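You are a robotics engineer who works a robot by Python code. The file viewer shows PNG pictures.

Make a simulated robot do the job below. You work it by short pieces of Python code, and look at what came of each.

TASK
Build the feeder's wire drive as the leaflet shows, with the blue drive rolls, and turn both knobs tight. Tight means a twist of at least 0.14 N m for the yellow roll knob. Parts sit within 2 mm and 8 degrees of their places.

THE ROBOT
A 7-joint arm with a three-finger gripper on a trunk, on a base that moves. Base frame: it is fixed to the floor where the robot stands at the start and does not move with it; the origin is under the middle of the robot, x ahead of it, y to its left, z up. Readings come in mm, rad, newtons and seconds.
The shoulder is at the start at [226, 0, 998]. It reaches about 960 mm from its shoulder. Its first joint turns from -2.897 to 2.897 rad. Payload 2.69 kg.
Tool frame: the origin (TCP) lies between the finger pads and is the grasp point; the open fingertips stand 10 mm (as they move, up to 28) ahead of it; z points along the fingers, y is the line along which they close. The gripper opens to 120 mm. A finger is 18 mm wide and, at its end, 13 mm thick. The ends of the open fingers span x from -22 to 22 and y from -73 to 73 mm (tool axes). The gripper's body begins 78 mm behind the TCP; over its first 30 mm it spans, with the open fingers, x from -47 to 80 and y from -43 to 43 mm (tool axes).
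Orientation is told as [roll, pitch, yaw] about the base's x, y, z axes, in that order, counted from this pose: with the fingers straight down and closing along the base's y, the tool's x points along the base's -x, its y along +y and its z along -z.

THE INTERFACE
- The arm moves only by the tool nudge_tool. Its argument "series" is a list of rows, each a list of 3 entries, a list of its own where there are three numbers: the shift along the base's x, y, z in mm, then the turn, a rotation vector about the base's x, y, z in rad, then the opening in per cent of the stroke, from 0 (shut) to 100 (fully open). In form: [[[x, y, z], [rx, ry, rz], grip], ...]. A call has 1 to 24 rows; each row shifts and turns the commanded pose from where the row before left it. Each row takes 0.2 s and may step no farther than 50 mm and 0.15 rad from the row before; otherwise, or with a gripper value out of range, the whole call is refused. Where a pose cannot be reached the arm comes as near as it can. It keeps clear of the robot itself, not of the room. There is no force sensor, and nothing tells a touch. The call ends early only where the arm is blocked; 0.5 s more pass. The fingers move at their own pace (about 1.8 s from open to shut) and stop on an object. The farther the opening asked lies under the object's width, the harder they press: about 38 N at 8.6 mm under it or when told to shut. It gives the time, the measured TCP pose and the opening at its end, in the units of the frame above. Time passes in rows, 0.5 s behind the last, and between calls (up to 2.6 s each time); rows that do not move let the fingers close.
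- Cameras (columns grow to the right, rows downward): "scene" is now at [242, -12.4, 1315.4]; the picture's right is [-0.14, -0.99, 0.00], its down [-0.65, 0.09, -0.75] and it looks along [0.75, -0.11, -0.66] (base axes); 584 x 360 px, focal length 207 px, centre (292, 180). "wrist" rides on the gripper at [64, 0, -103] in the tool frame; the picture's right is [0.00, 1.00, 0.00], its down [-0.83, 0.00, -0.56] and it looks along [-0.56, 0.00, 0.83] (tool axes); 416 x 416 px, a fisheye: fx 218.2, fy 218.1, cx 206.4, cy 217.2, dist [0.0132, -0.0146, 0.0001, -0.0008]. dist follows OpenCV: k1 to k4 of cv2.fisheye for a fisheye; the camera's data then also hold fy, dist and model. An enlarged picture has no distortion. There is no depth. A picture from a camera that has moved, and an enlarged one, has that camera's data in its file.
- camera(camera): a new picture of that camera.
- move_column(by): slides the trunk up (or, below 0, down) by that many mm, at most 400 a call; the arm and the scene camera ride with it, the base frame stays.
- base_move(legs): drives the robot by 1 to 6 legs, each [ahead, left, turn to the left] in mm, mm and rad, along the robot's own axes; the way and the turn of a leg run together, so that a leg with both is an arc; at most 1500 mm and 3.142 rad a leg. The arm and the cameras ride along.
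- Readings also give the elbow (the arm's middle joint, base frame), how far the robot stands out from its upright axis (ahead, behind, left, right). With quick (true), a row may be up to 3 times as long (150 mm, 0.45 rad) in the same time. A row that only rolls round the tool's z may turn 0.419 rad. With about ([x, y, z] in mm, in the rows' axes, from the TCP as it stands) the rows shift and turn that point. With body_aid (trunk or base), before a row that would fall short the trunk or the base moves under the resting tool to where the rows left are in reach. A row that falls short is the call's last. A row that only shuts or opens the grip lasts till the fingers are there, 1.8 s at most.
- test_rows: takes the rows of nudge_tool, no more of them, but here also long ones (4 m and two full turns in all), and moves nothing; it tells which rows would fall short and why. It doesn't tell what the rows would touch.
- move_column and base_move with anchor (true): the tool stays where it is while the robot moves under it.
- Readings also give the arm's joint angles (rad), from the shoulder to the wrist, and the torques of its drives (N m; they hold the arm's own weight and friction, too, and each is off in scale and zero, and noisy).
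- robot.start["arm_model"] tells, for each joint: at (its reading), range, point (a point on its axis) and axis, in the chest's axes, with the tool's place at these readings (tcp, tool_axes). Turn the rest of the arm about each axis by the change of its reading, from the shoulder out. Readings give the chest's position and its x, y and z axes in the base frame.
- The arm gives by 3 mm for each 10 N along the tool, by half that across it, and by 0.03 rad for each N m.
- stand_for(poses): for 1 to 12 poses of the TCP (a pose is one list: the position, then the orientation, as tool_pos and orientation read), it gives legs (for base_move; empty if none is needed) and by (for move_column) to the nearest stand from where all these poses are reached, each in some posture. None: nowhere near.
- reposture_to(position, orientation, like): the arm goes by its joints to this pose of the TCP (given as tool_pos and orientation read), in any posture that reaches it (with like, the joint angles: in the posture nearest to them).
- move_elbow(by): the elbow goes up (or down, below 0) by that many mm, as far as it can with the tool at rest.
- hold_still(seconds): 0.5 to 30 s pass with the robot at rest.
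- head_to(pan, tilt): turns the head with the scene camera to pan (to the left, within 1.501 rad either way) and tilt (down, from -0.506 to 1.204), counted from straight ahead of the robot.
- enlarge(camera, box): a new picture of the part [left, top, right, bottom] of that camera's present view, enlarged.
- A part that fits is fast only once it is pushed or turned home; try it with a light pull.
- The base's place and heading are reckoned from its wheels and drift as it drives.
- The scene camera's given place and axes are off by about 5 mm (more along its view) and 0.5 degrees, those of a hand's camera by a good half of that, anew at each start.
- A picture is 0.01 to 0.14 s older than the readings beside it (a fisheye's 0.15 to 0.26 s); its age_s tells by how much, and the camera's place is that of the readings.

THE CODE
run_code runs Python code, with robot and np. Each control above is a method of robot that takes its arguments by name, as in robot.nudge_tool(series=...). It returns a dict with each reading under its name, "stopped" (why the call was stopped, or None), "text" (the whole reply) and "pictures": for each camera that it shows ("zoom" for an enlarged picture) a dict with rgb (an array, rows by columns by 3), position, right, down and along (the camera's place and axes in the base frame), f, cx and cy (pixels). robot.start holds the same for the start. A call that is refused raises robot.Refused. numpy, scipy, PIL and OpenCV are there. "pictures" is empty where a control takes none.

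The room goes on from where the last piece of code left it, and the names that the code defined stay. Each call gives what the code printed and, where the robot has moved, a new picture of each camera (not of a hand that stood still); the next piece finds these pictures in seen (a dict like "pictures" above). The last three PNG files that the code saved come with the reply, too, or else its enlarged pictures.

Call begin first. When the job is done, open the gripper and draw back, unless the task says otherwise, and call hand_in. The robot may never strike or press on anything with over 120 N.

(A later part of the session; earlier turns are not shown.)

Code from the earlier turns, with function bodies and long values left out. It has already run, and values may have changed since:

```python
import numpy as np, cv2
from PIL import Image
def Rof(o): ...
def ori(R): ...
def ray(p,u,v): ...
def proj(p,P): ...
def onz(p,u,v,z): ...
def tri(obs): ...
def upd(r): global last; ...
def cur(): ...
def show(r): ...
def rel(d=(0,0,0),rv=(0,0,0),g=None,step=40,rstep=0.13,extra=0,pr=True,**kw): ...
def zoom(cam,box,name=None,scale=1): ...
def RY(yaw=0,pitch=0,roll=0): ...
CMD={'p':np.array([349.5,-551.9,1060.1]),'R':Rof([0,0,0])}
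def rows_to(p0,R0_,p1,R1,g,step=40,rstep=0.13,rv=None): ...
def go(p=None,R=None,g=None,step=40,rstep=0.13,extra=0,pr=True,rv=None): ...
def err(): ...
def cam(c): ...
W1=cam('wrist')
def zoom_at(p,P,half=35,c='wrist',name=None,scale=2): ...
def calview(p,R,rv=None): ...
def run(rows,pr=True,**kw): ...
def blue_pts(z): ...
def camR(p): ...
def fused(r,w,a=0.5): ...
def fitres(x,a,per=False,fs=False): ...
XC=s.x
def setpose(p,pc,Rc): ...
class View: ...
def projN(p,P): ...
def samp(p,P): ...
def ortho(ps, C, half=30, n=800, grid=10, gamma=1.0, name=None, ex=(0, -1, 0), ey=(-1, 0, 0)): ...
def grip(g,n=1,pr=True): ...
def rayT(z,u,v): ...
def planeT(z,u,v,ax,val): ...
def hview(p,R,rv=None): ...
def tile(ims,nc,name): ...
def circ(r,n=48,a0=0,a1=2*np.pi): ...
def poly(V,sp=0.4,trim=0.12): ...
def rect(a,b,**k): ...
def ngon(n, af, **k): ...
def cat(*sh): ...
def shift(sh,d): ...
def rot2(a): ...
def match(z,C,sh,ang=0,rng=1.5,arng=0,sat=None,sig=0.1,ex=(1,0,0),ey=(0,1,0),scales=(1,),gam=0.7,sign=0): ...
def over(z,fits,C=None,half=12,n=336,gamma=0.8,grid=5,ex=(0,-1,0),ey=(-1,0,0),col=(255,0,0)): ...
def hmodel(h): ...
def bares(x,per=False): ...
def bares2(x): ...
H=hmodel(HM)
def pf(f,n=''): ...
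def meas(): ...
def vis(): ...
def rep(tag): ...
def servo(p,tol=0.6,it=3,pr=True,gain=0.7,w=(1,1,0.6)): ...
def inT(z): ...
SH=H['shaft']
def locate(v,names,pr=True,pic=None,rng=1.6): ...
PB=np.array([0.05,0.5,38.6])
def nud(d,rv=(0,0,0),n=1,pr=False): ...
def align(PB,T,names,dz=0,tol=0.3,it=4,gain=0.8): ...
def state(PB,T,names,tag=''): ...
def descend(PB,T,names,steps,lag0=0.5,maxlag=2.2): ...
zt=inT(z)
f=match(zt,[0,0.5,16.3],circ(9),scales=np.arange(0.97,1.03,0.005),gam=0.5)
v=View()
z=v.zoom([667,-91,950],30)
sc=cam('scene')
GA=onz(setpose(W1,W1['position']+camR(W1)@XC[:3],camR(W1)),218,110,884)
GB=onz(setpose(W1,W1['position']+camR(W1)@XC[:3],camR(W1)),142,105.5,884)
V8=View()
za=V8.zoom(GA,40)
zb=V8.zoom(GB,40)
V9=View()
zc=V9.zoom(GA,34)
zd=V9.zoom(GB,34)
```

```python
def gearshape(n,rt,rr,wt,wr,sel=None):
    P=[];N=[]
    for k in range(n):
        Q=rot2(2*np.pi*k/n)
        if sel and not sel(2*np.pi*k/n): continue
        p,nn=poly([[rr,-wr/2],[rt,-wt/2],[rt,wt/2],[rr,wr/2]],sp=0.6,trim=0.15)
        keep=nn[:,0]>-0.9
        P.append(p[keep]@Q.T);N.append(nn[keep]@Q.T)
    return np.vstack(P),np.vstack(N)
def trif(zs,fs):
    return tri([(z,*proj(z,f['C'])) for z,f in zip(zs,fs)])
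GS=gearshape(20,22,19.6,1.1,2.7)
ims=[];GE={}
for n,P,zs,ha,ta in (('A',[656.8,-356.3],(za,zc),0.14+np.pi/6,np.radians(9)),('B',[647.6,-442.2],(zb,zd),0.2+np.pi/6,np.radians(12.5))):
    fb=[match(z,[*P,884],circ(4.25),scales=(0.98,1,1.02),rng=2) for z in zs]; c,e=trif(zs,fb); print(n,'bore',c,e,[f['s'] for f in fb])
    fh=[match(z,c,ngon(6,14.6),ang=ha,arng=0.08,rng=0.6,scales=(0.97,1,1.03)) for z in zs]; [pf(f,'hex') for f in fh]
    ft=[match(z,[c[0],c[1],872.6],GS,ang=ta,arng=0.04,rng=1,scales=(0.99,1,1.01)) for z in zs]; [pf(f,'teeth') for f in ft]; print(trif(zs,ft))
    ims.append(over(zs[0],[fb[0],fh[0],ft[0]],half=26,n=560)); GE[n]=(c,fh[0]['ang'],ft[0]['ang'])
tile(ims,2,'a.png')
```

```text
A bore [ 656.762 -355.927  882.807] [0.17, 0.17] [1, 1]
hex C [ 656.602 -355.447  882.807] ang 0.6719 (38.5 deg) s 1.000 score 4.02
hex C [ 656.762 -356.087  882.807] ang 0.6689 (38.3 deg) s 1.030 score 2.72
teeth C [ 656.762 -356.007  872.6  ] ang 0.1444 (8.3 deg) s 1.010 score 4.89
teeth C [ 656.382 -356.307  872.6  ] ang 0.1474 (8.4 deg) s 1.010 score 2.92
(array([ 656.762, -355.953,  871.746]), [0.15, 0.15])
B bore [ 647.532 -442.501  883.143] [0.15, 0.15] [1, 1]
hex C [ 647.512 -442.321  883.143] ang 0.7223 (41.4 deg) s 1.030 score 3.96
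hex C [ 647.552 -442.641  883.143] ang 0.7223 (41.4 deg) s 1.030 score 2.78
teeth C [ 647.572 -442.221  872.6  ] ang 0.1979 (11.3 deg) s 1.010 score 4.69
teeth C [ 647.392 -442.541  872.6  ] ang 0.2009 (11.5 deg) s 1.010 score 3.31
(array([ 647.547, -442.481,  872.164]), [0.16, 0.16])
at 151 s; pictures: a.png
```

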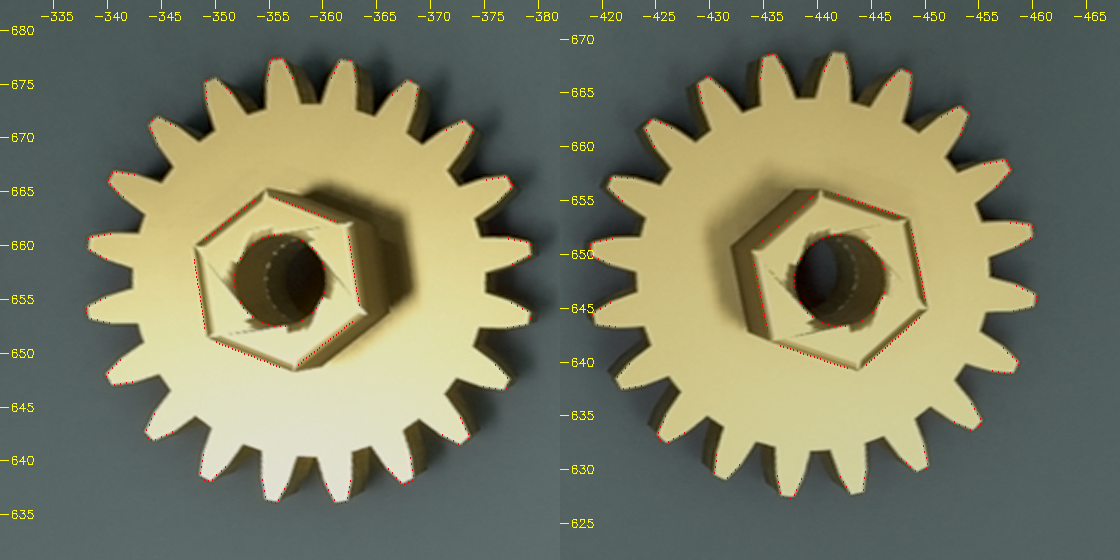

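```python
cA=np.array([656.75,-355.95,883.3]); psi=np.radians(38.4); R=RY(psi)
tg=np.r_[cA[:2],901.3]-R@[0,0.8,0]
go(tg+[0,0,50],R,g=26,step=20,pr=False)
go(tg+[0,0,20],step=8,pr=False,extra=1)
v=View(); z=v.zoom(cA,36,'a.png')
f=match(z,cA,circ(4.25),rng=2); pf(f); print(v.inv(f['C']),CMD['p']-v.pt,ori(v.Rt))
```

```text
C [ 658.07 -356.63  883.3 ] ang 0.0000 (0.0 deg) s 1.000 score 3.37
[ 1.893  0.686 38.299] [-2.708 -0.526 -0.301] [ 0.001 -0.001  0.669]
at 154 s; pictures: scene, wrist, a.png
```

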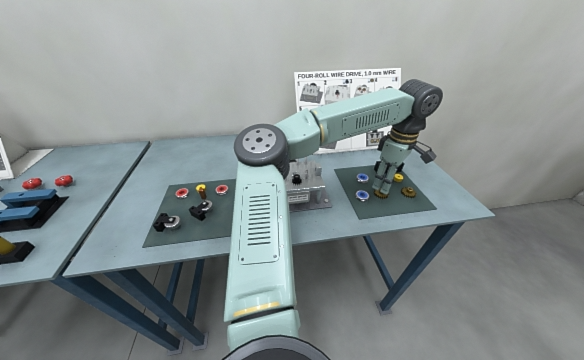

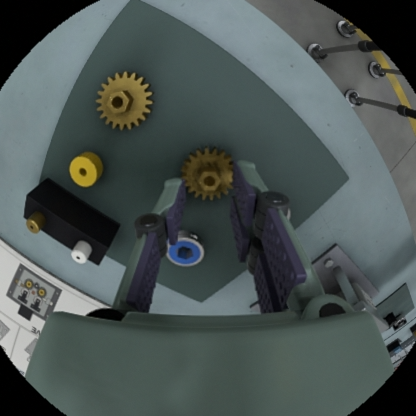

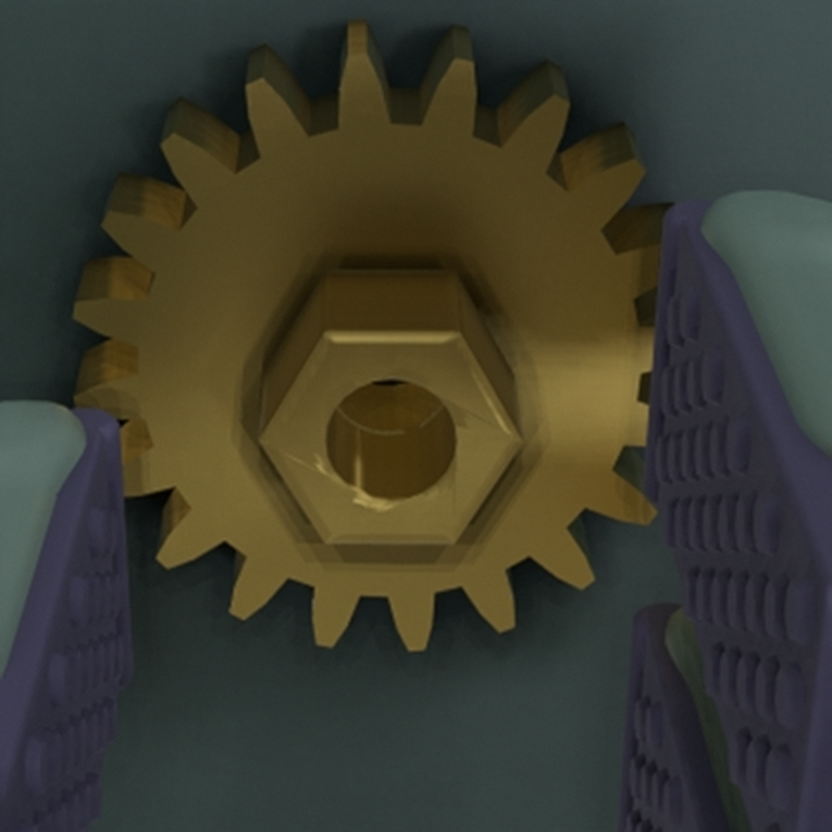

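```python
def center(C,sh,want,zt,ang=0,it=3,tol=0.6,gain=0.8,half=34,**mk):
    # trims the tool until feature C lies at 'want' (tool x,y) and the TCP at height zt
    for i in range(it+1):
        v=View(); z=v.zoom(C,half); f=match(z,C,sh,ang=ang,rng=2.5,**mk); q=v.inv(f['C'])
        d=v.Rt@np.r_[q[:2]-want,0]; d[2]=zt-v.pt[2]
        print('  in tool',np.round(q,2),'z',round(v.pt[2],2),'score',round(f['score'],1),'world',np.round(f['C'],2),np.round(ori(v.Rt),3))
        if (np.hypot(*d[:2])<tol and abs(d[2])<0.9) or i==it: return v,z,f
        nud(d*gain)
go(CMD['p']+R@[1.6,0,0]+[0,0,-19.5],step=4,pr=False)
v,z,f=center(cA,circ(4.25),[0,0.8],901.4)
```

```text
in tool [ 0.02  0.76 16.72] z 900.02 score 3.6 world [ 657.47 -356.23  883.3 ] [ 0.001 -0.001  0.67 ]
  in tool [-0.53  0.84 18.83] z 902.12 score 3.4 world [ 657.45 -356.33  883.3 ] [ 0.002 -0.002  0.669]
at 157 s; pictures: scene, wrist, 467_zoom.png, 471_zoom.png
```

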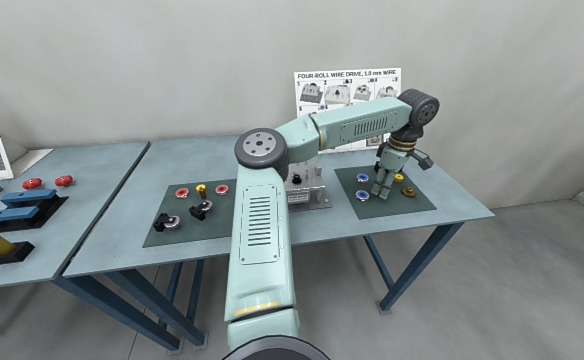

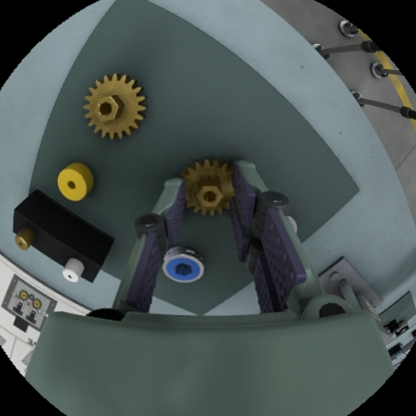

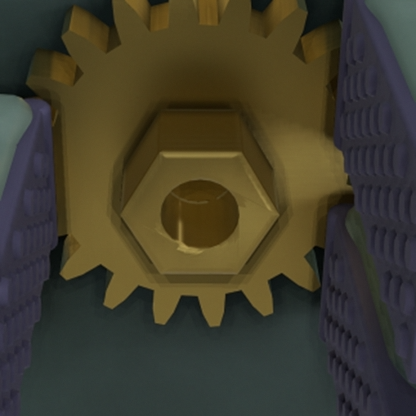

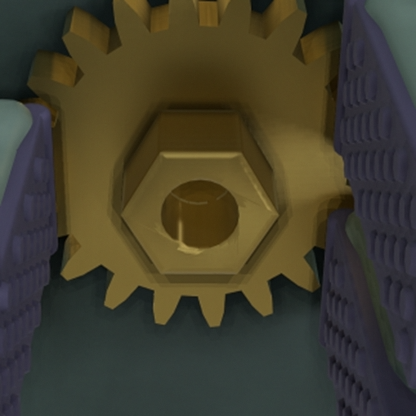

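```python
grip(17); grip(4)
v0=View(); print(v0.pt)
go(CMD['p']+[0,0,25],step=6,pr=False)
def gear_in_hand(v,zt0,ta,pic='a.png'):
    z=inT(v.zoom(v.T([3,0,zt0+6]),42))
    fb=match(z,[0,1.1,zt0],circ(4.25),rng=2,scales=(0.98,0.99,1,1.01,1.02)); pf(fb,'bore')
    fh=match(z,fb['C'],ngon(6,14.8),rng=0.7,arng=0.08); pf(fh,'hex')
    sh=gearshape(20,22.1,19.6,1.1,2.7,sel=lambda a:abs(np.sin(a+ta))<0.35 or (np.sin(a+ta)<0 and abs(np.cos(a+ta))>0.55))
    ft=match(z,fb['C']+[0,0,11],sh,ang=ta,arng=0.06,rng=1.2,scales=(0.99,0.995,1,1.005,1.01)); pf(ft,'teeth')
    if pic: Image.fromarray(over(z,[fb,fh,ft],C=ft['C'],half=26,n=700,ex=(0,1,0),ey=(-1,0,0))).save(pic)
    return fb,ft
v=View(); fb,ft=gear_in_hand(v,18.5,-np.radians(6))
```

```text
width 20.5 pos [656.3, -357.1, 901.7] [0.002, -0.002, 0.67]
width 15.5 pos [656.3, -357.1, 901.7] [0.002, -0.002, 0.67]
[ 657.521 -357.357  902.125]
bore C [-0.34  1.2  18.5 ] ang 0.0000 (0.0 deg) s 1.010 score 3.43
hex C [-0.44  0.98 18.5 ] ang 0.0007 (0.0 deg) s 1.000 score 2.57
teeth C [-0.28  1.2  29.5 ] ang -0.1059 (-6.1 deg) s 1.010 score 1.96
at 161 s; pictures: scene, wrist, a.png
```

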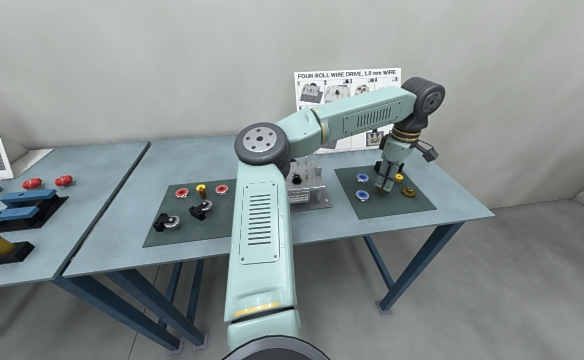

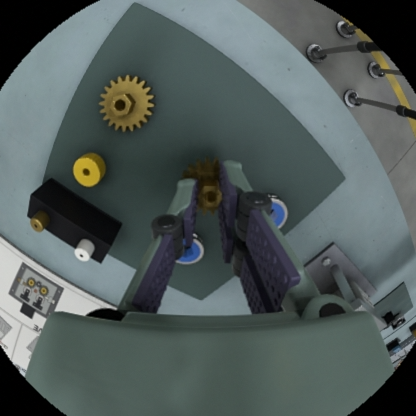

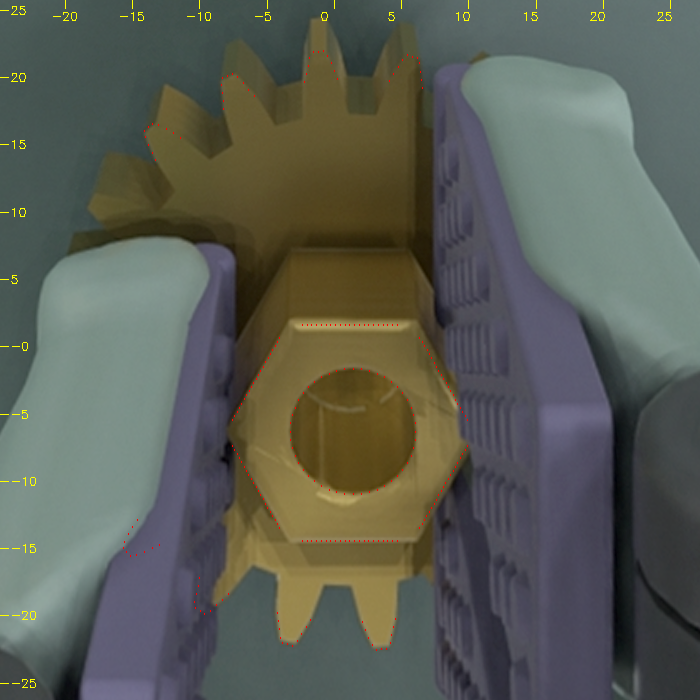

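```python
PG=np.array([-0.1,1.2,37.2]); R=RY(np.radians(128.6)); ST=H['studR']
go([CMD['p'][0],CMD['p'][1],1035],step=25,pr=False)
tg=ST+[0,0,4]-R@PG
go([tg[0]-1.2,tg[1],1035],R,step=30,pr=False)
go(tg+[-1.2,0,0],step=6,pr=False,extra=1)
v=View(); locate(v,['bR'],pic='b.png'); fb,ft=gear_in_hand(v,18.5,-np.radians(6),pic=None)
v,e=align(PG,ST,['bR'],tol=0.5,it=2,gain=0.9)
```

```text
loc d [ 0.68  0.35 -0.05] [ 0.1 -0.2  0.2] {'bR': (0.01, 3.8)}
bore C [-0.36  1.2  18.5 ] ang 0.0000 (0.0 deg) s 1.020 score 2.03
hex C [-0.6   1.22 18.5 ] ang 0.0042 (0.2 deg) s 1.000 score 2.46
teeth C [-0.28  1.22 29.5 ] ang -0.1059 (-6.1 deg) s 1.005 score 2.60
  err [-0.04  1.32  2.94] cmd-act [-1.14 -1.46  1.06] [0.002 0.003 2.248] tq [-0.57, 15.11, -9.72, -3.69]
  err [-0.33 -0.69  2.21] cmd-act [-0.76 -0.62  1.79] [0.001 0.004 2.249] tq [-0.93, 15.09, -9.81, -3.64]
  err [-0.13  0.3   2.13] cmd-act [-0.67 -1.03  1.87] [0.001 0.004 2.249] tq [-0.62, 15.49, -9.62, -4.09]
at 169 s; pictures: scene, wrist, b.png
```

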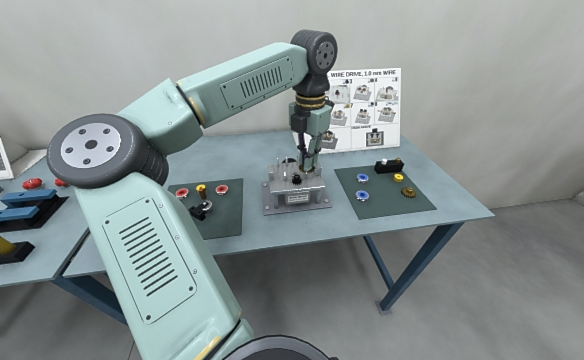

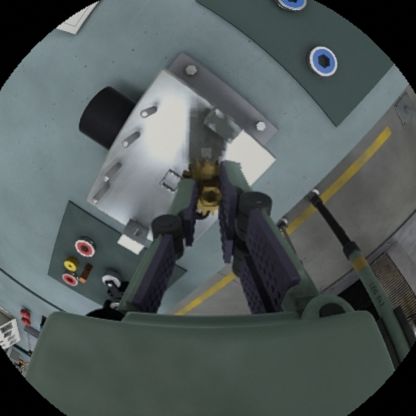

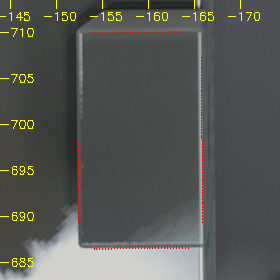

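```python
v,e=descend(PG,ST,['bR'],[3,3,3,3,2,2,3,3,2.5,2,2,2,2,2,1.5],lag0=1.2,maxlag=2.0)
z=v.zoom(v.T([0,0,25]),42,'a.png')
sc=cam('scene'); zs=zoom_at(sc,SH+[0,-15,0],22,'scene',name='b.png')
```

```text
err [-0.06  0.3   0.02] cmd-act [-0.75 -1.    0.98] [0.001 0.004 2.249] w 15.0 tq [-0.66, 15.26, -9.9, -3.91, -0.12, -0.03, -0.1]
 err [-0.03  0.32 -3.57] cmd-act [-0.82 -1.04  1.57] [0.002 0.003 2.248] w 15.0 tq [-0.6, 15.6, -9.96, -3.55, -0.1, -0.02, -0.06]
 err [ 0.19  1.2  -6.45] cmd-act [-1.   -1.91  1.45] [0.001 0.004 2.248] w 15.0 tq [-0.83, 15.5, -9.67, -3.75, -0.1, -0.09, -0.11]
 err [ 0.26  1.22 -8.79] cmd-act [-1.08 -1.93  0.79] [0.001 0.003 2.249] w 15.0 tq [-0.72, 15.19, -9.9, -3.83, -0.1, -0.02, -0.06]
 err [  0.08   1.26 -11.05] cmd-act [-0.9  -1.94  1.05] [0.001 0.003 2.249] w 15.0 tq [-0.61, 15.17, -9.95, -3.72, -0.12, -0.05, -0.11]
 err [  0.23   1.19 -12.52] cmd-act [-1.05 -1.89  0.52] [0.001 0.003 2.249] w 15.0 tq [-0.76, 14.86, -9.88, -3.89, -0.09, -0.05, -0.1]
 err [  0.26   0.35 -15.9 ] cmd-act [-1.2  -1.06  0.9 ] [0.004 0.001 2.249] w 15.0 tq [-1.29, 15.52, -10.03, -4.38, 0.55, -0.17, -0.11]
 err [  0.22   0.38 -19.34] cmd-act [-1.05 -1.1   1.35] [0.002 0.004 2.249] w 15.0 tq [-0.96, 15.13, -9.79, -3.8, 0.02, -0.02, -0.07]
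 err [  0.42   0.37 -21.12] cmd-act [-1.25 -1.07  0.62] [0.002 0.003 2.249] w 15.0 tq [-0.68, 15.17, -9.86, -3.6, -0.03, -0.07, -0.05]
 err [ -0.34   0.46 -24.16] cmd-act [-0.49 -1.17  1.66] [0.002 0.003 2.249] w 15.0 tq [-0.59, 15.16, -10.06, -3.61, -0.09, -0.05, -0.08]
 err [ -0.2    0.29 -25.82] cmd-act [-0.63 -1.04  1.32] [0.002 0.004 2.249] w 15.0 tq [-0.75, 15.22, -9.99, -3.47, -0.12, -0.1, -0.07]
 err [  0.18   0.03 -27.  ] cmd-act [-0.99 -0.73  0.5 ] [0.001 0.003 2.248] w 15.0 tq [-0.59, 15.34, -9.98, -3.51, -0.15, -0.02, -0.07]
 err [  0.1    0.25 -29.01] cmd-act [-0.9  -0.98  0.51] [0.001 0.004 2.249] w 15.0 tq [-1.77, 15.02, -9.42, -3.76, 0.23, 0.4, -0.08]
 err [ -0.     0.46 -31.14] cmd-act [-0.82 -1.2   0.64] [0.002 0.004 2.248] w 15.0 tq [-0.95, 15.29, -9.68, -3.5, -0.01, 0.06, -0.1]
 err [ -0.15   0.54 -32.32] cmd-act [-0.66 -1.19  0.32] [0.    0.002 2.248] w 15.0 tq [-0.46, 14.94, -9.47, -3.41, -0.12, -0.04, -0.08]
at 185 s; pictures: scene, wrist, a.png, b.png
```

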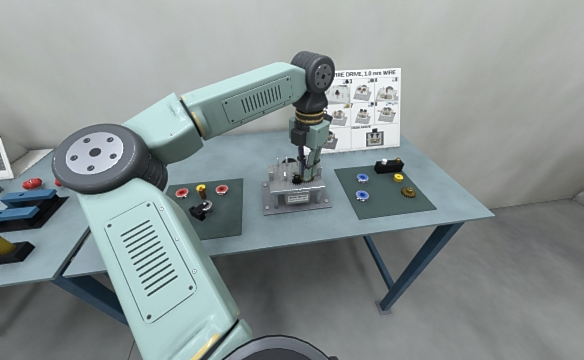

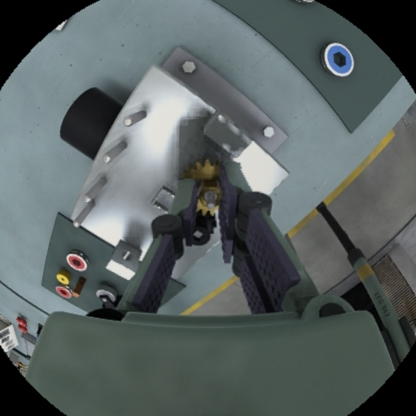

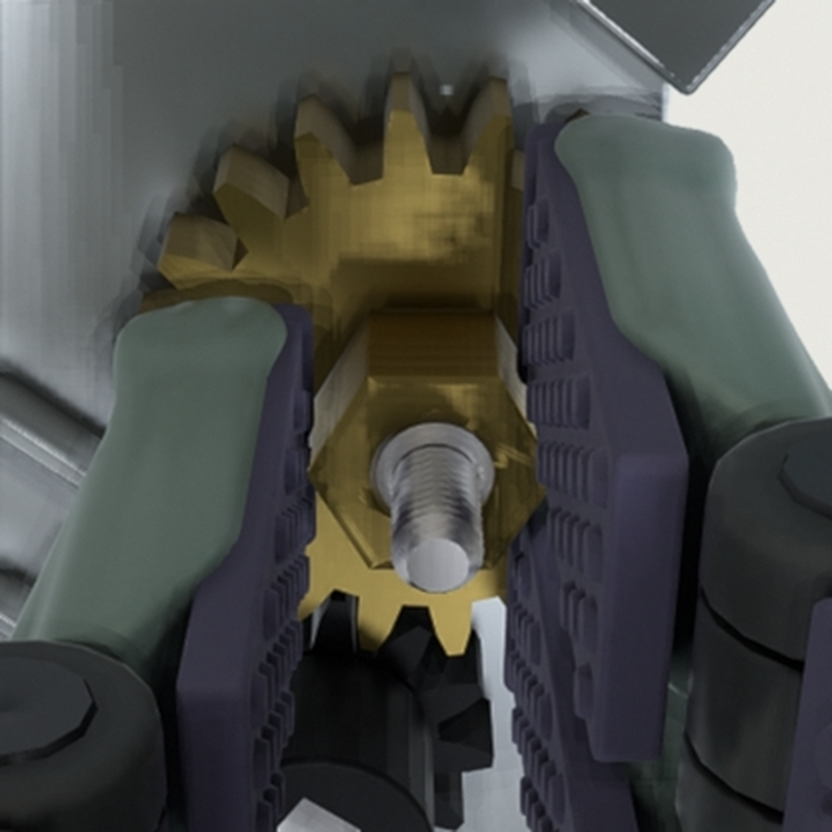

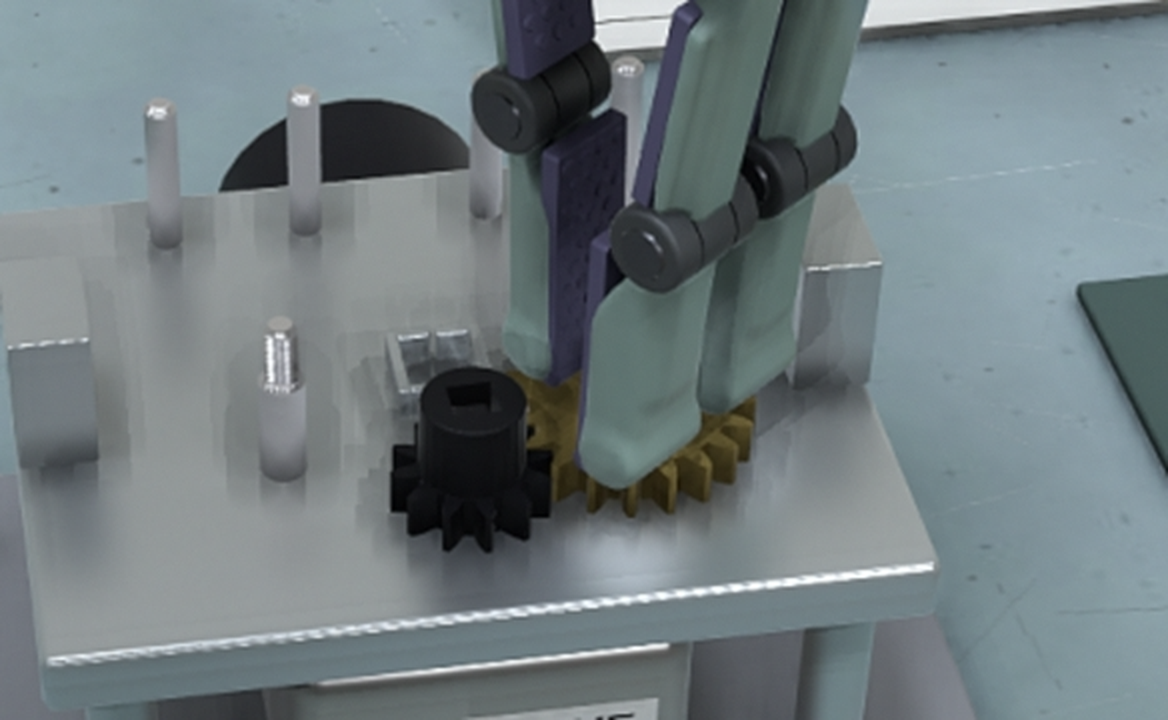

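```python
nud([0,0,-2]); state(PG,ST,['bR'])
nud([0,0,-1.5]); state(PG,ST,['bR'])
nud([0,0,3.7]); grip(19)
go(CMD['p']+[0,0,38],step=8,pr=False)
go([675,-35,1015],RY(np.pi/2),step=15,g=60,pr=False,extra=2)
PS=gearshape(12,14.05,11.6,1.0,2.7)
def topcheck(names=('studR','bR','studL')):
    v=View(); locate(v,names); z=v.zoom([673,-105,948.3],45)
    fp=match(z,[*SH[:2],948.3],PS,ang=np.radians(3.5),arng=0.15,rng=1); pf(fp,'pinion')
    fg=match(z,[*H['studR'][:2],948.3],gearshape(20,22.15,19.6,1.1,2.7),ang=np.radians(8.7),arng=0.1,rng=1); pf(fg,'gearR')
    Image.fromarray(over(z,[fp,fg],C=[673,-105,948.3],half=40,n=800)).save('a.png'); return v,fp,fg
v,fp,fg=topcheck()
```

```text
err [ -0.14   0.51 -32.35] cmd-act [-0.67 -1.14 -1.65] [-0.     0.002  2.248] w 15.0 tq [-1.04, 13.79, -8.12, -2.7, -0.19, -0.01, -0.09]
 err [ -0.1    0.47 -32.34] cmd-act [-0.64 -1.14 -3.16] [-0.001  0.004  2.248] w 15.0 tq [-0.53, 12.87, -6.48, -1.82, -0.29, -0.11, -0.09]
width 23.1 pos [679.9, -119.6, 977.3] [0.001, 0.004, 2.249]
  loc d [-0.07  0.22 -0.34] [-0. -0.  1.] {'studR': (0.06, 2.9), 'bR': (0.03, 3.2), 'studL': (0.05, 3.3)}
pinion C [667.017 -91.305 948.3  ] ang 0.0534 (3.1 deg) s 1.000 score 3.70
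gearR C [ 680.441 -120.893  948.3  ] ang 0.1557 (8.9 deg) s 1.000 score 2.56
at 191 s; pictures: scene, wrist, a.png
```

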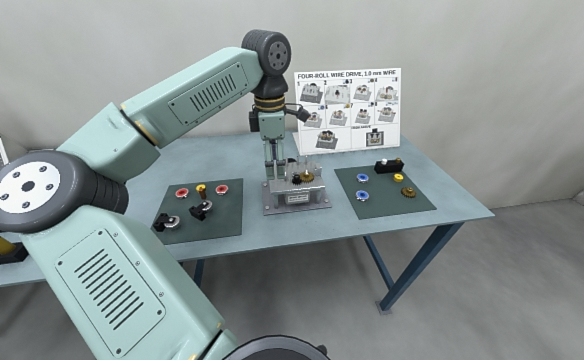

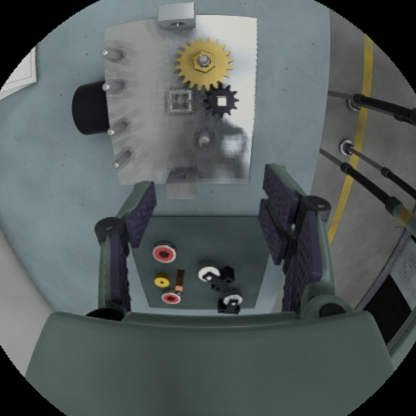

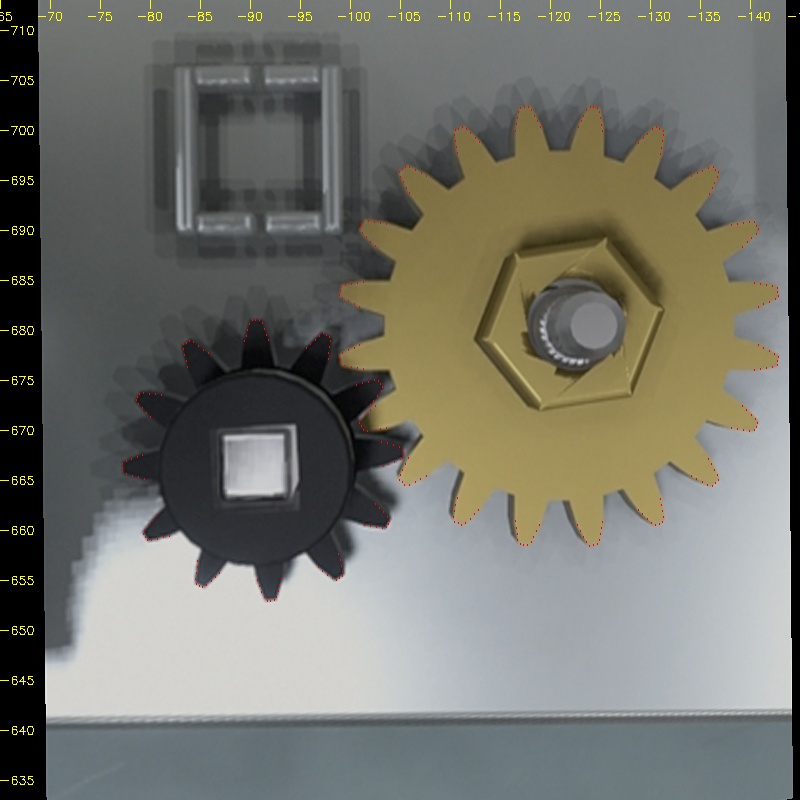

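```python
cB=np.array([647.55,-442.4,883.3]); R=RY(np.radians(41.4))
tg=np.r_[cB[:2],901.4]-R@[0,0.8,0]
go(CMD['p']+[0,0,15],pr=False)
go([tg[0]-1,tg[1],1030],R,g=26,step=30,pr=False)
go(tg+[-1,0,50],step=20,pr=False)
go(tg+[-1,0,20],step=8,pr=False,extra=1)
v,z,f=center(cB,circ(4.25),[0,0.8],921.4,it=0)
assert f['score']>2.5 and np.linalg.norm(f['C']-cB)<2.2
q=v.inv(f['C']); go(CMD['p']+0.8*(R@[q[0],q[1]-0.8,0])+[0,0,-19.5],step=4,pr=False)
v,z,f=center(cB,circ(4.25),[0,0.8],901.4)
```

```text
in tool [-0.59 -2.32 37.  ] z 920.3 score 3.6 world [ 648.41 -441.96  883.3 ] [0.    0.001 0.725]
  in tool [ 0.62  1.28 17.02] z 900.32 score 3.8 world [ 648.25 -442.62  883.3 ] [0.    0.001 0.725]
  in tool [ 0.58  1.29 18.3 ] z 901.6 score 3.9 world [ 647.63 -442.12  883.3 ] [0.    0.001 0.724]
  in tool [-0.28  0.53 17.64] z 900.94 score 3.8 world [ 648.43 -441.82  883.3 ] [-0.001  0.002  0.724]
at 202 s; pictures: scene, wrist, 594_zoom.png, 598_zoom.png, 602_zoom.png
```

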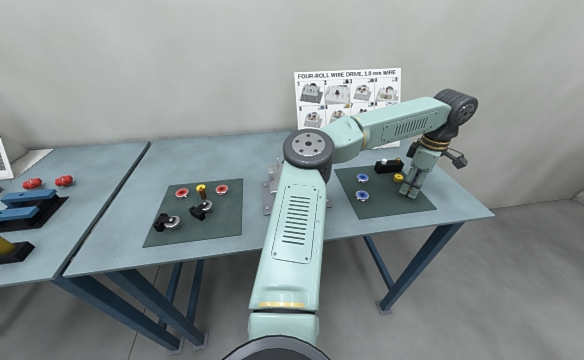

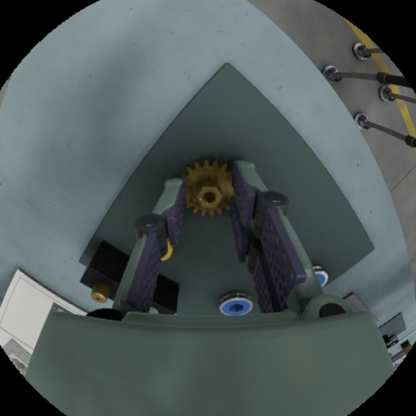

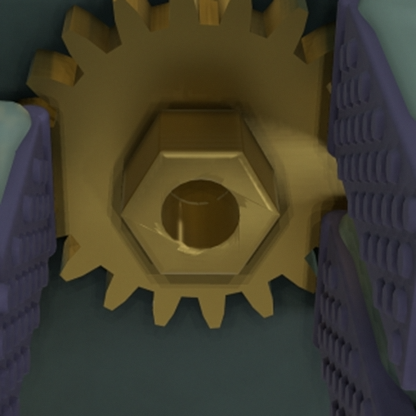

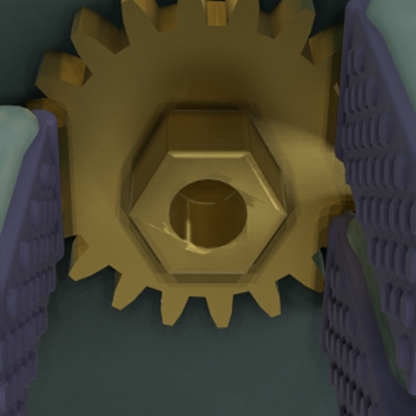

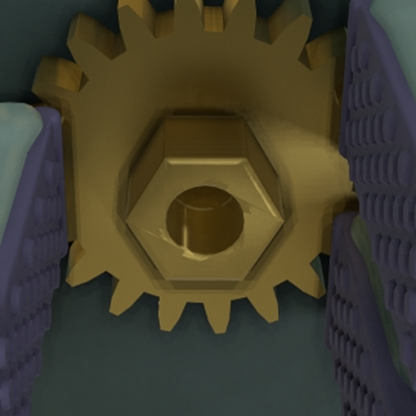

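```python
grip(17); grip(4)
v0=View(); print(v0.pt)
go(CMD['p']+[0,0,25],step=6,pr=False)
v=View(); fb,ft=gear_in_hand(v,17.9,-np.radians(6))
assert abs(ft['ang']+0.105)<0.03
PG=np.array([0.5*fb['C'][0],fb['C'][1],36.8]); R=RY(np.radians(7.3+54)+ft['ang']); ST=H['studL']
go([CMD['p'][0],CMD['p'][1],1035],step=25,pr=False)
tg=ST+[0,0,4]-R@PG
go([tg[0]-1.0,tg[1]-0.8,1035],R,step=30,pr=False)
go(tg+[-1.0,-0.8,0],step=6,pr=False,extra=1)
v=View(); locate(v,['studR','bR'],pic='b.png')
v,e=align(PG,ST,['studR','bR'],tol=0.5,it=3,gain=0.7)
```

```text
width 20.1 pos [648.7, -442.8, 900.8] [-0.001, 0.002, 0.724]
width 14.9 pos [648.7, -442.9, 900.7] [-0.001, 0.002, 0.724]
[ 648.64  -442.495  900.835]
bore C [-0.42  1.22 17.9 ] ang 0.0000 (0.0 deg) s 1.010 score 3.45
hex C [-0.52  0.96 17.9 ] ang -0.0023 (-0.1 deg) s 1.000 score 2.51
teeth C [-0.42  1.18 28.9 ] ang -0.1059 (-6.1 deg) s 1.010 score 1.90
  loc d [0.05 0.23 0.18] [-0.2 -0.2  0.5] {'studR': (0.03, 3.1), 'bR': (0.05, 2.6)}
  err [0.27 1.72 2.89] cmd-act [-1.2  -2.53  1.1 ] [-0.002 -0.001  0.964] tq [-0.6, 15.16, -9.66, -3.28]
  err [0.2  0.68 2.35] cmd-act [-1.32 -2.73  1.65] [-0.002  0.     0.964] tq [-0.59, 15.51, -9.79, -3.29]
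  err [0.23 0.72 2.3 ] cmd-act [-1.49 -3.25  1.7 ] [-0.002 -0.     0.964] tq [-0.68, 15.12, -9.62, -3.02]
  err [-0.93 -0.08  3.38] cmd-act [-0.48 -2.93  0.62] [-0.002 -0.001  0.964] tq [-0.83, 15.09, -9.69, -2.92]
at 215 s; pictures: scene, wrist, a.png, b.png
```

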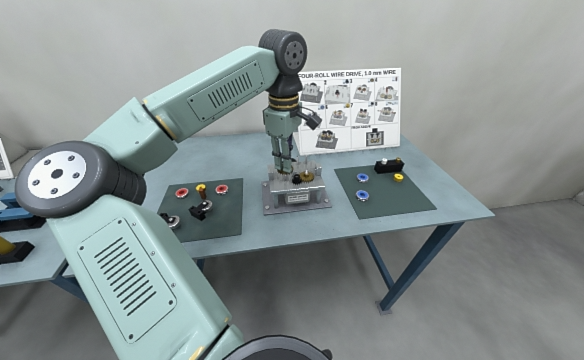

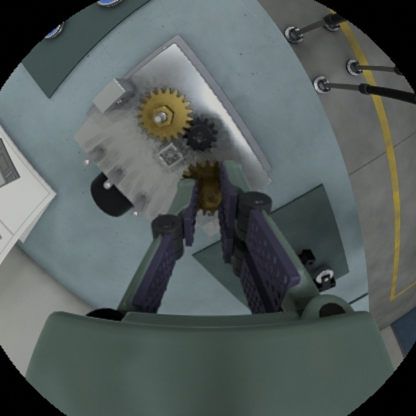

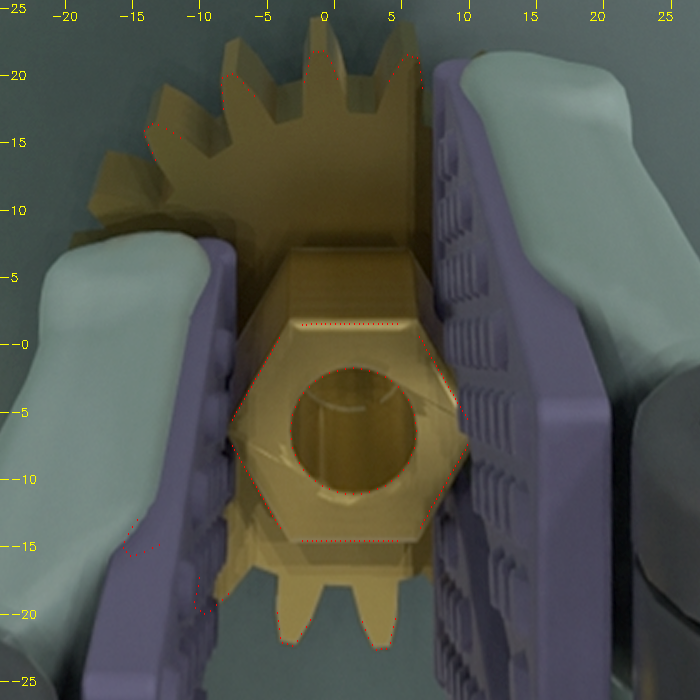

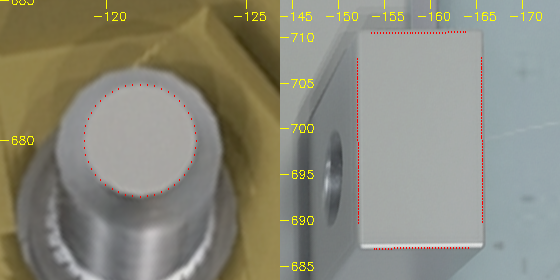

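```python
def descend2(PB,T,names,steps,e0,lag0=1.0,maxlag=2.0,gain=0.4,dead=0.25):
    e=e0
    for d in steps:
        c=-gain*e[:2] if np.hypot(*e[:2])>dead else np.zeros(2)
        nud([c[0],c[1],-d])
        v=View(); locate(v,names,pr=False); e=v.T(PB)-T; lag=CMD['p']-v.pt
        print('err',np.round(e,2),'lag',np.round(lag,1),'tq',v.r['joint torques'][1:])
        if lag0-lag[2]>maxlag: print('  blocked'); break
    return v,e
v,e=descend2(PG,ST,['studR','bR'],[3,3,3,3,2,2,3,3,2.5,2,2,2,2,2,1.5,1.5,1.5],e)
z=v.zoom(v.T([5,0,25]),42,'a.png')
```

```text
err [-0.22 -0.23 -0.16] lag [-0.9 -2.8  1.2] tq [15.41, -9.66, -3.35, -0.12, -0.01, -0.08]
err [-0.19 -0.32 -3.4 ] lag [-0.8 -2.6  1.4] tq [15.53, -9.7, -3.06, -0.09, -0.01, -0.05]
err [-0.12 -0.33 -6.81] lag [-0.8 -2.5  1.8] tq [15.79, -9.79, -3.46, -0.11, -0.01, -0.07]
err [ 0.98 -0.55 -9.67] lag [-1.8 -2.1  1.7] tq [15.51, -9.86, -3.22, -0.12, -0.02, -0.1]
err [ -0.69  -0.45 -11.81] lag [-0.6 -2.   1.8] tq [15.31, -10.04, -3.08, -0.08, -0.02, -0.08]
err [ -0.37   0.47 -13.43] lag [-0.6 -2.7  1.4] tq [15.56, -9.69, -3.06, -0.15, 0.01, -0.07]
err [  0.12   0.13 -16.52] lag [-0.9 -2.4  1.5] tq [15.22, -10.0, -2.27, -0.76, -0.16, -0.09]
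err [ -0.12   0.21 -18.46] lag [-0.7 -2.6  0.5] tq [14.93, -9.98, -2.8, -0.23, -0.11, -0.07]
err [  0.12   0.14 -21.25] lag [-0.9 -2.5  0.8] tq [15.35, -9.83, -2.14, -0.65, -0.6, -0.07]
err [  0.01   0.27 -23.61] lag [-0.7 -2.7  1.1] tq [14.74, -10.11, -2.31, -0.87, -0.04, -0.1]
err [  0.09   0.12 -25.62] lag [-0.9 -2.6  1.1] tq [14.98, -10.22, -2.43, -0.76, -0.5, -0.08]
err [ -0.06   0.19 -27.71] lag [-0.8 -2.7  1.2] tq [15.29, -10.45, -2.84, -0.3, -0.18, -0.1]
err [ -0.04   0.2  -29.56] lag [-0.8 -2.6  1.1] tq [15.34, -9.86, -2.91, -0.14, -0.03, -0.06]
err [  0.03   0.17 -31.72] lag [-0.9 -2.6  1.2] tq [15.56, -10.07, -2.78, -0.12, -0.04, -0.1]
err [  0.06   0.19 -32.23] lag [-0.9 -2.7  0.2] tq [15.03, -9.23, -2.49, -0.17, 0.03, -0.08]
err [  0.06   0.2  -32.24] lag [-0.9 -2.7 -1.3] tq [13.93, -7.75, -1.91, -0.25, -0.02, -0.1]
  blocked
at 231 s; pictures: scene, wrist, a.png
```

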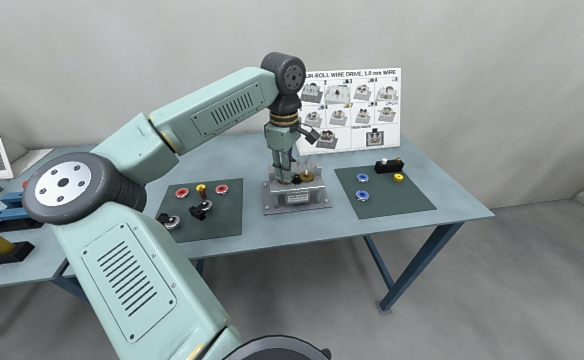

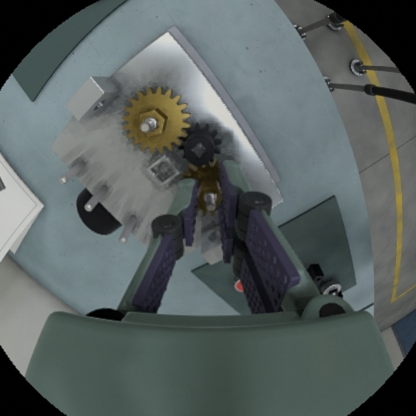

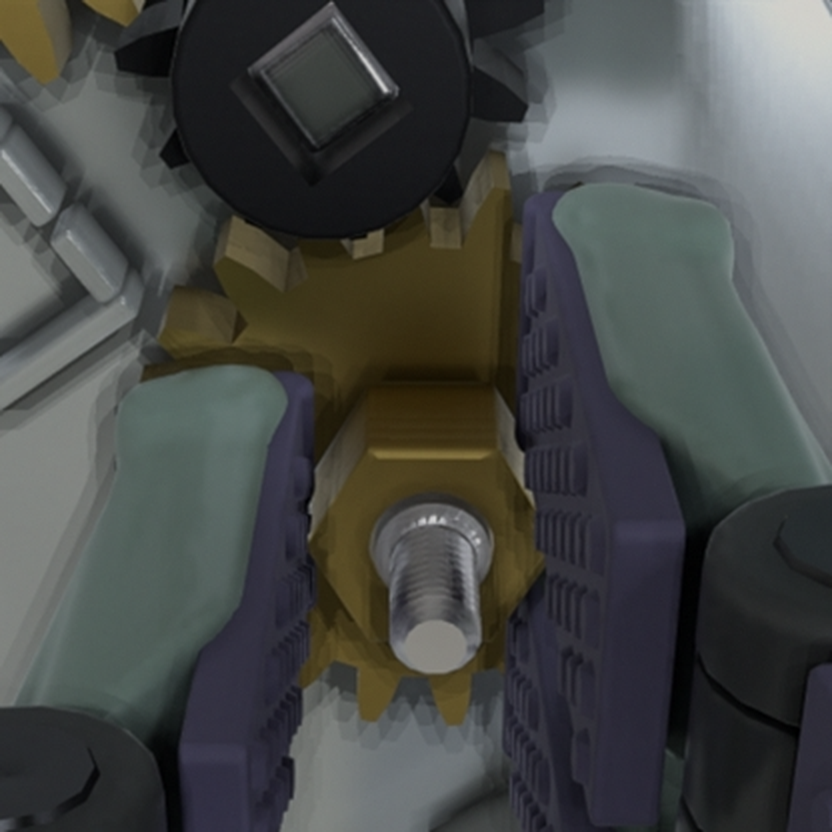

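```python
nud([0,0,2.3]); grip(19)
go(CMD['p']+[0,0,38],step=8,pr=False)
go([680,-25,1015],RY(np.pi/2),step=15,g=70,pr=False,extra=2)
v=View(); locate(v,['studR','bR','studL']); z=v.zoom([677,-91,948.3],68); V10=v
fp=match(z,[*SH[:2],948.3],PS,ang=np.radians(3.5),arng=0.15,rng=1); pf(fp,'pinion')
fs=[fp]
for n in 'RL':
    zz=v.zoom(H['stud'+n]-[0,0,20],34)
    fg=match(zz,[*H['stud'+n][:2],948.3],gearshape(20,22.15,19.6,1.1,2.7),ang=np.radians(8),arng=0.1,rng=1); pf(fg,'gear'+n)
    fh=match(zz,[*fg['C'][:2],959.2],ngon(6,14.8),ang=np.radians(128.6 if n=='R' else 55.3),arng=0.1,rng=0.8); pf(fh,'hex'+n); fs+=[fg,fh]
Image.fromarray(over(z,fs,C=[677,-91,948.3],half=56,n=900)).save('a.png')
zz=v.zoom(H['pock'],22); Image.fromarray(ortho(zz,H['pock'],11,n=660,grid=2)).save('b.png')
```

```text
width 23.0 pos [680.2, -62.2, 977.1] [0.001, -0.001, 0.963]
  loc d [0.05 0.65 0.07] [-0.1 -0.1  0.8] {'studR': (0.06, 4.0), 'bR': (0.02, 2.0), 'studL': (0.03, 3.2)}
pinion C [667.017 -91.285 948.3  ] ang 0.0534 (3.1 deg) s 1.000 score 3.30
gearR C [ 680.361 -120.913  948.3  ] ang 0.1525 (8.7 deg) s 1.000 score 2.92
hexR C [ 680.541 -121.173  959.2  ] ang 2.2441 (128.6 deg) s 1.000 score 3.04
gearL C [679.477 -61.144 948.3  ] ang 0.1284 (7.4 deg) s 1.000 score 2.84
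hexL C [679.517 -60.944 959.2  ] ang 0.9648 (55.3 deg) s 1.000 score 2.86
at 236 s; pictures: scene, wrist, a.png, b.png
```

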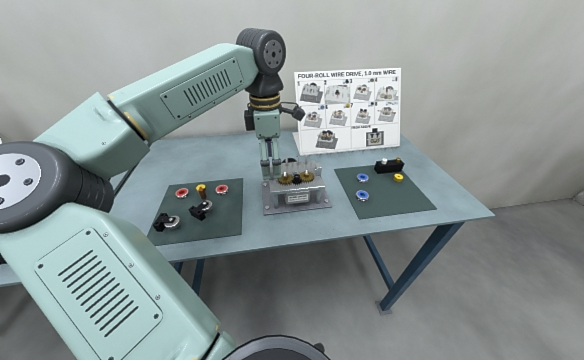

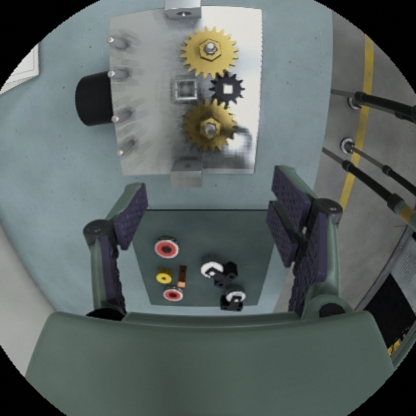

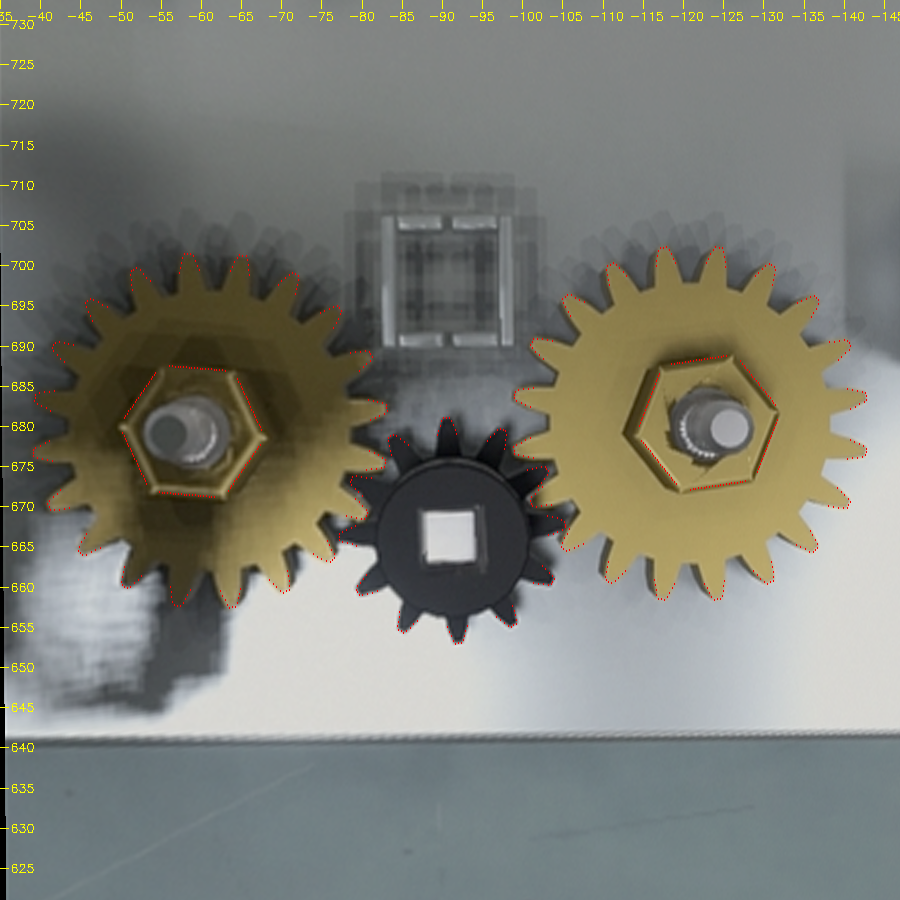

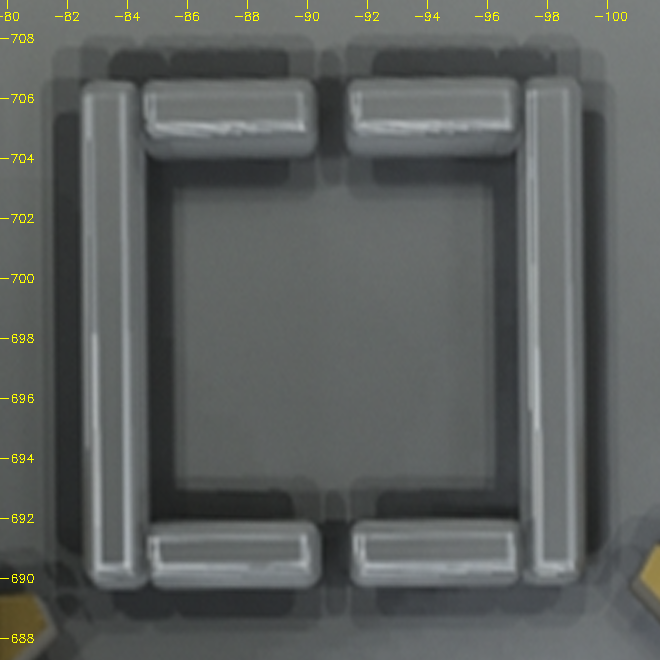

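```python
HEXA={'R':np.radians(128.6),'L':np.radians(55.3)}; HEXC={'R':np.array([680.4,-121.0,959.2]),'L':np.array([679.5,-61.0,959.2])}
GD=np.array([720.2,184.3,902.3])
go([690,60,1030],step=30,pr=False)
go([720,250,1000],RY(np.radians(82.5)),step=25,pr=False)
go([720,250,960],step=15,pr=False,extra=1)
Va=View(); za=Va.zoom(GD,24)
go([720,175,960],step=20,pr=False,extra=1)
Vb=View(); zb=Vb.zoom(GD-[0,0,15],30,'b.png')
fs=[match(z,GD,rect(11.6,11.6),ang=np.radians(-7.5),arng=0.05,scales=(0.96,0.98,1,1.02,1.04),rng=2) for z in (za,zb)]
[pf(f) for f in fs]; print(trif((za,zb),fs))
tile([over(z,f,half=12,n=480,grid=2) for z,f in zip((za,zb),fs)],2,'a.png')
```

```text
C [720.58 184.82 902.3 ] ang -0.1149 (-6.6 deg) s 0.960 score 3.95
 C [720.26 185.32 902.3 ] ang -0.1149 (-6.6 deg) s 1.020 score 3.61
(array([720.374, 184.819, 903.38 ]), [0.16, 0.16])
at 242 s; pictures: scene, wrist, b.png, a.png
```

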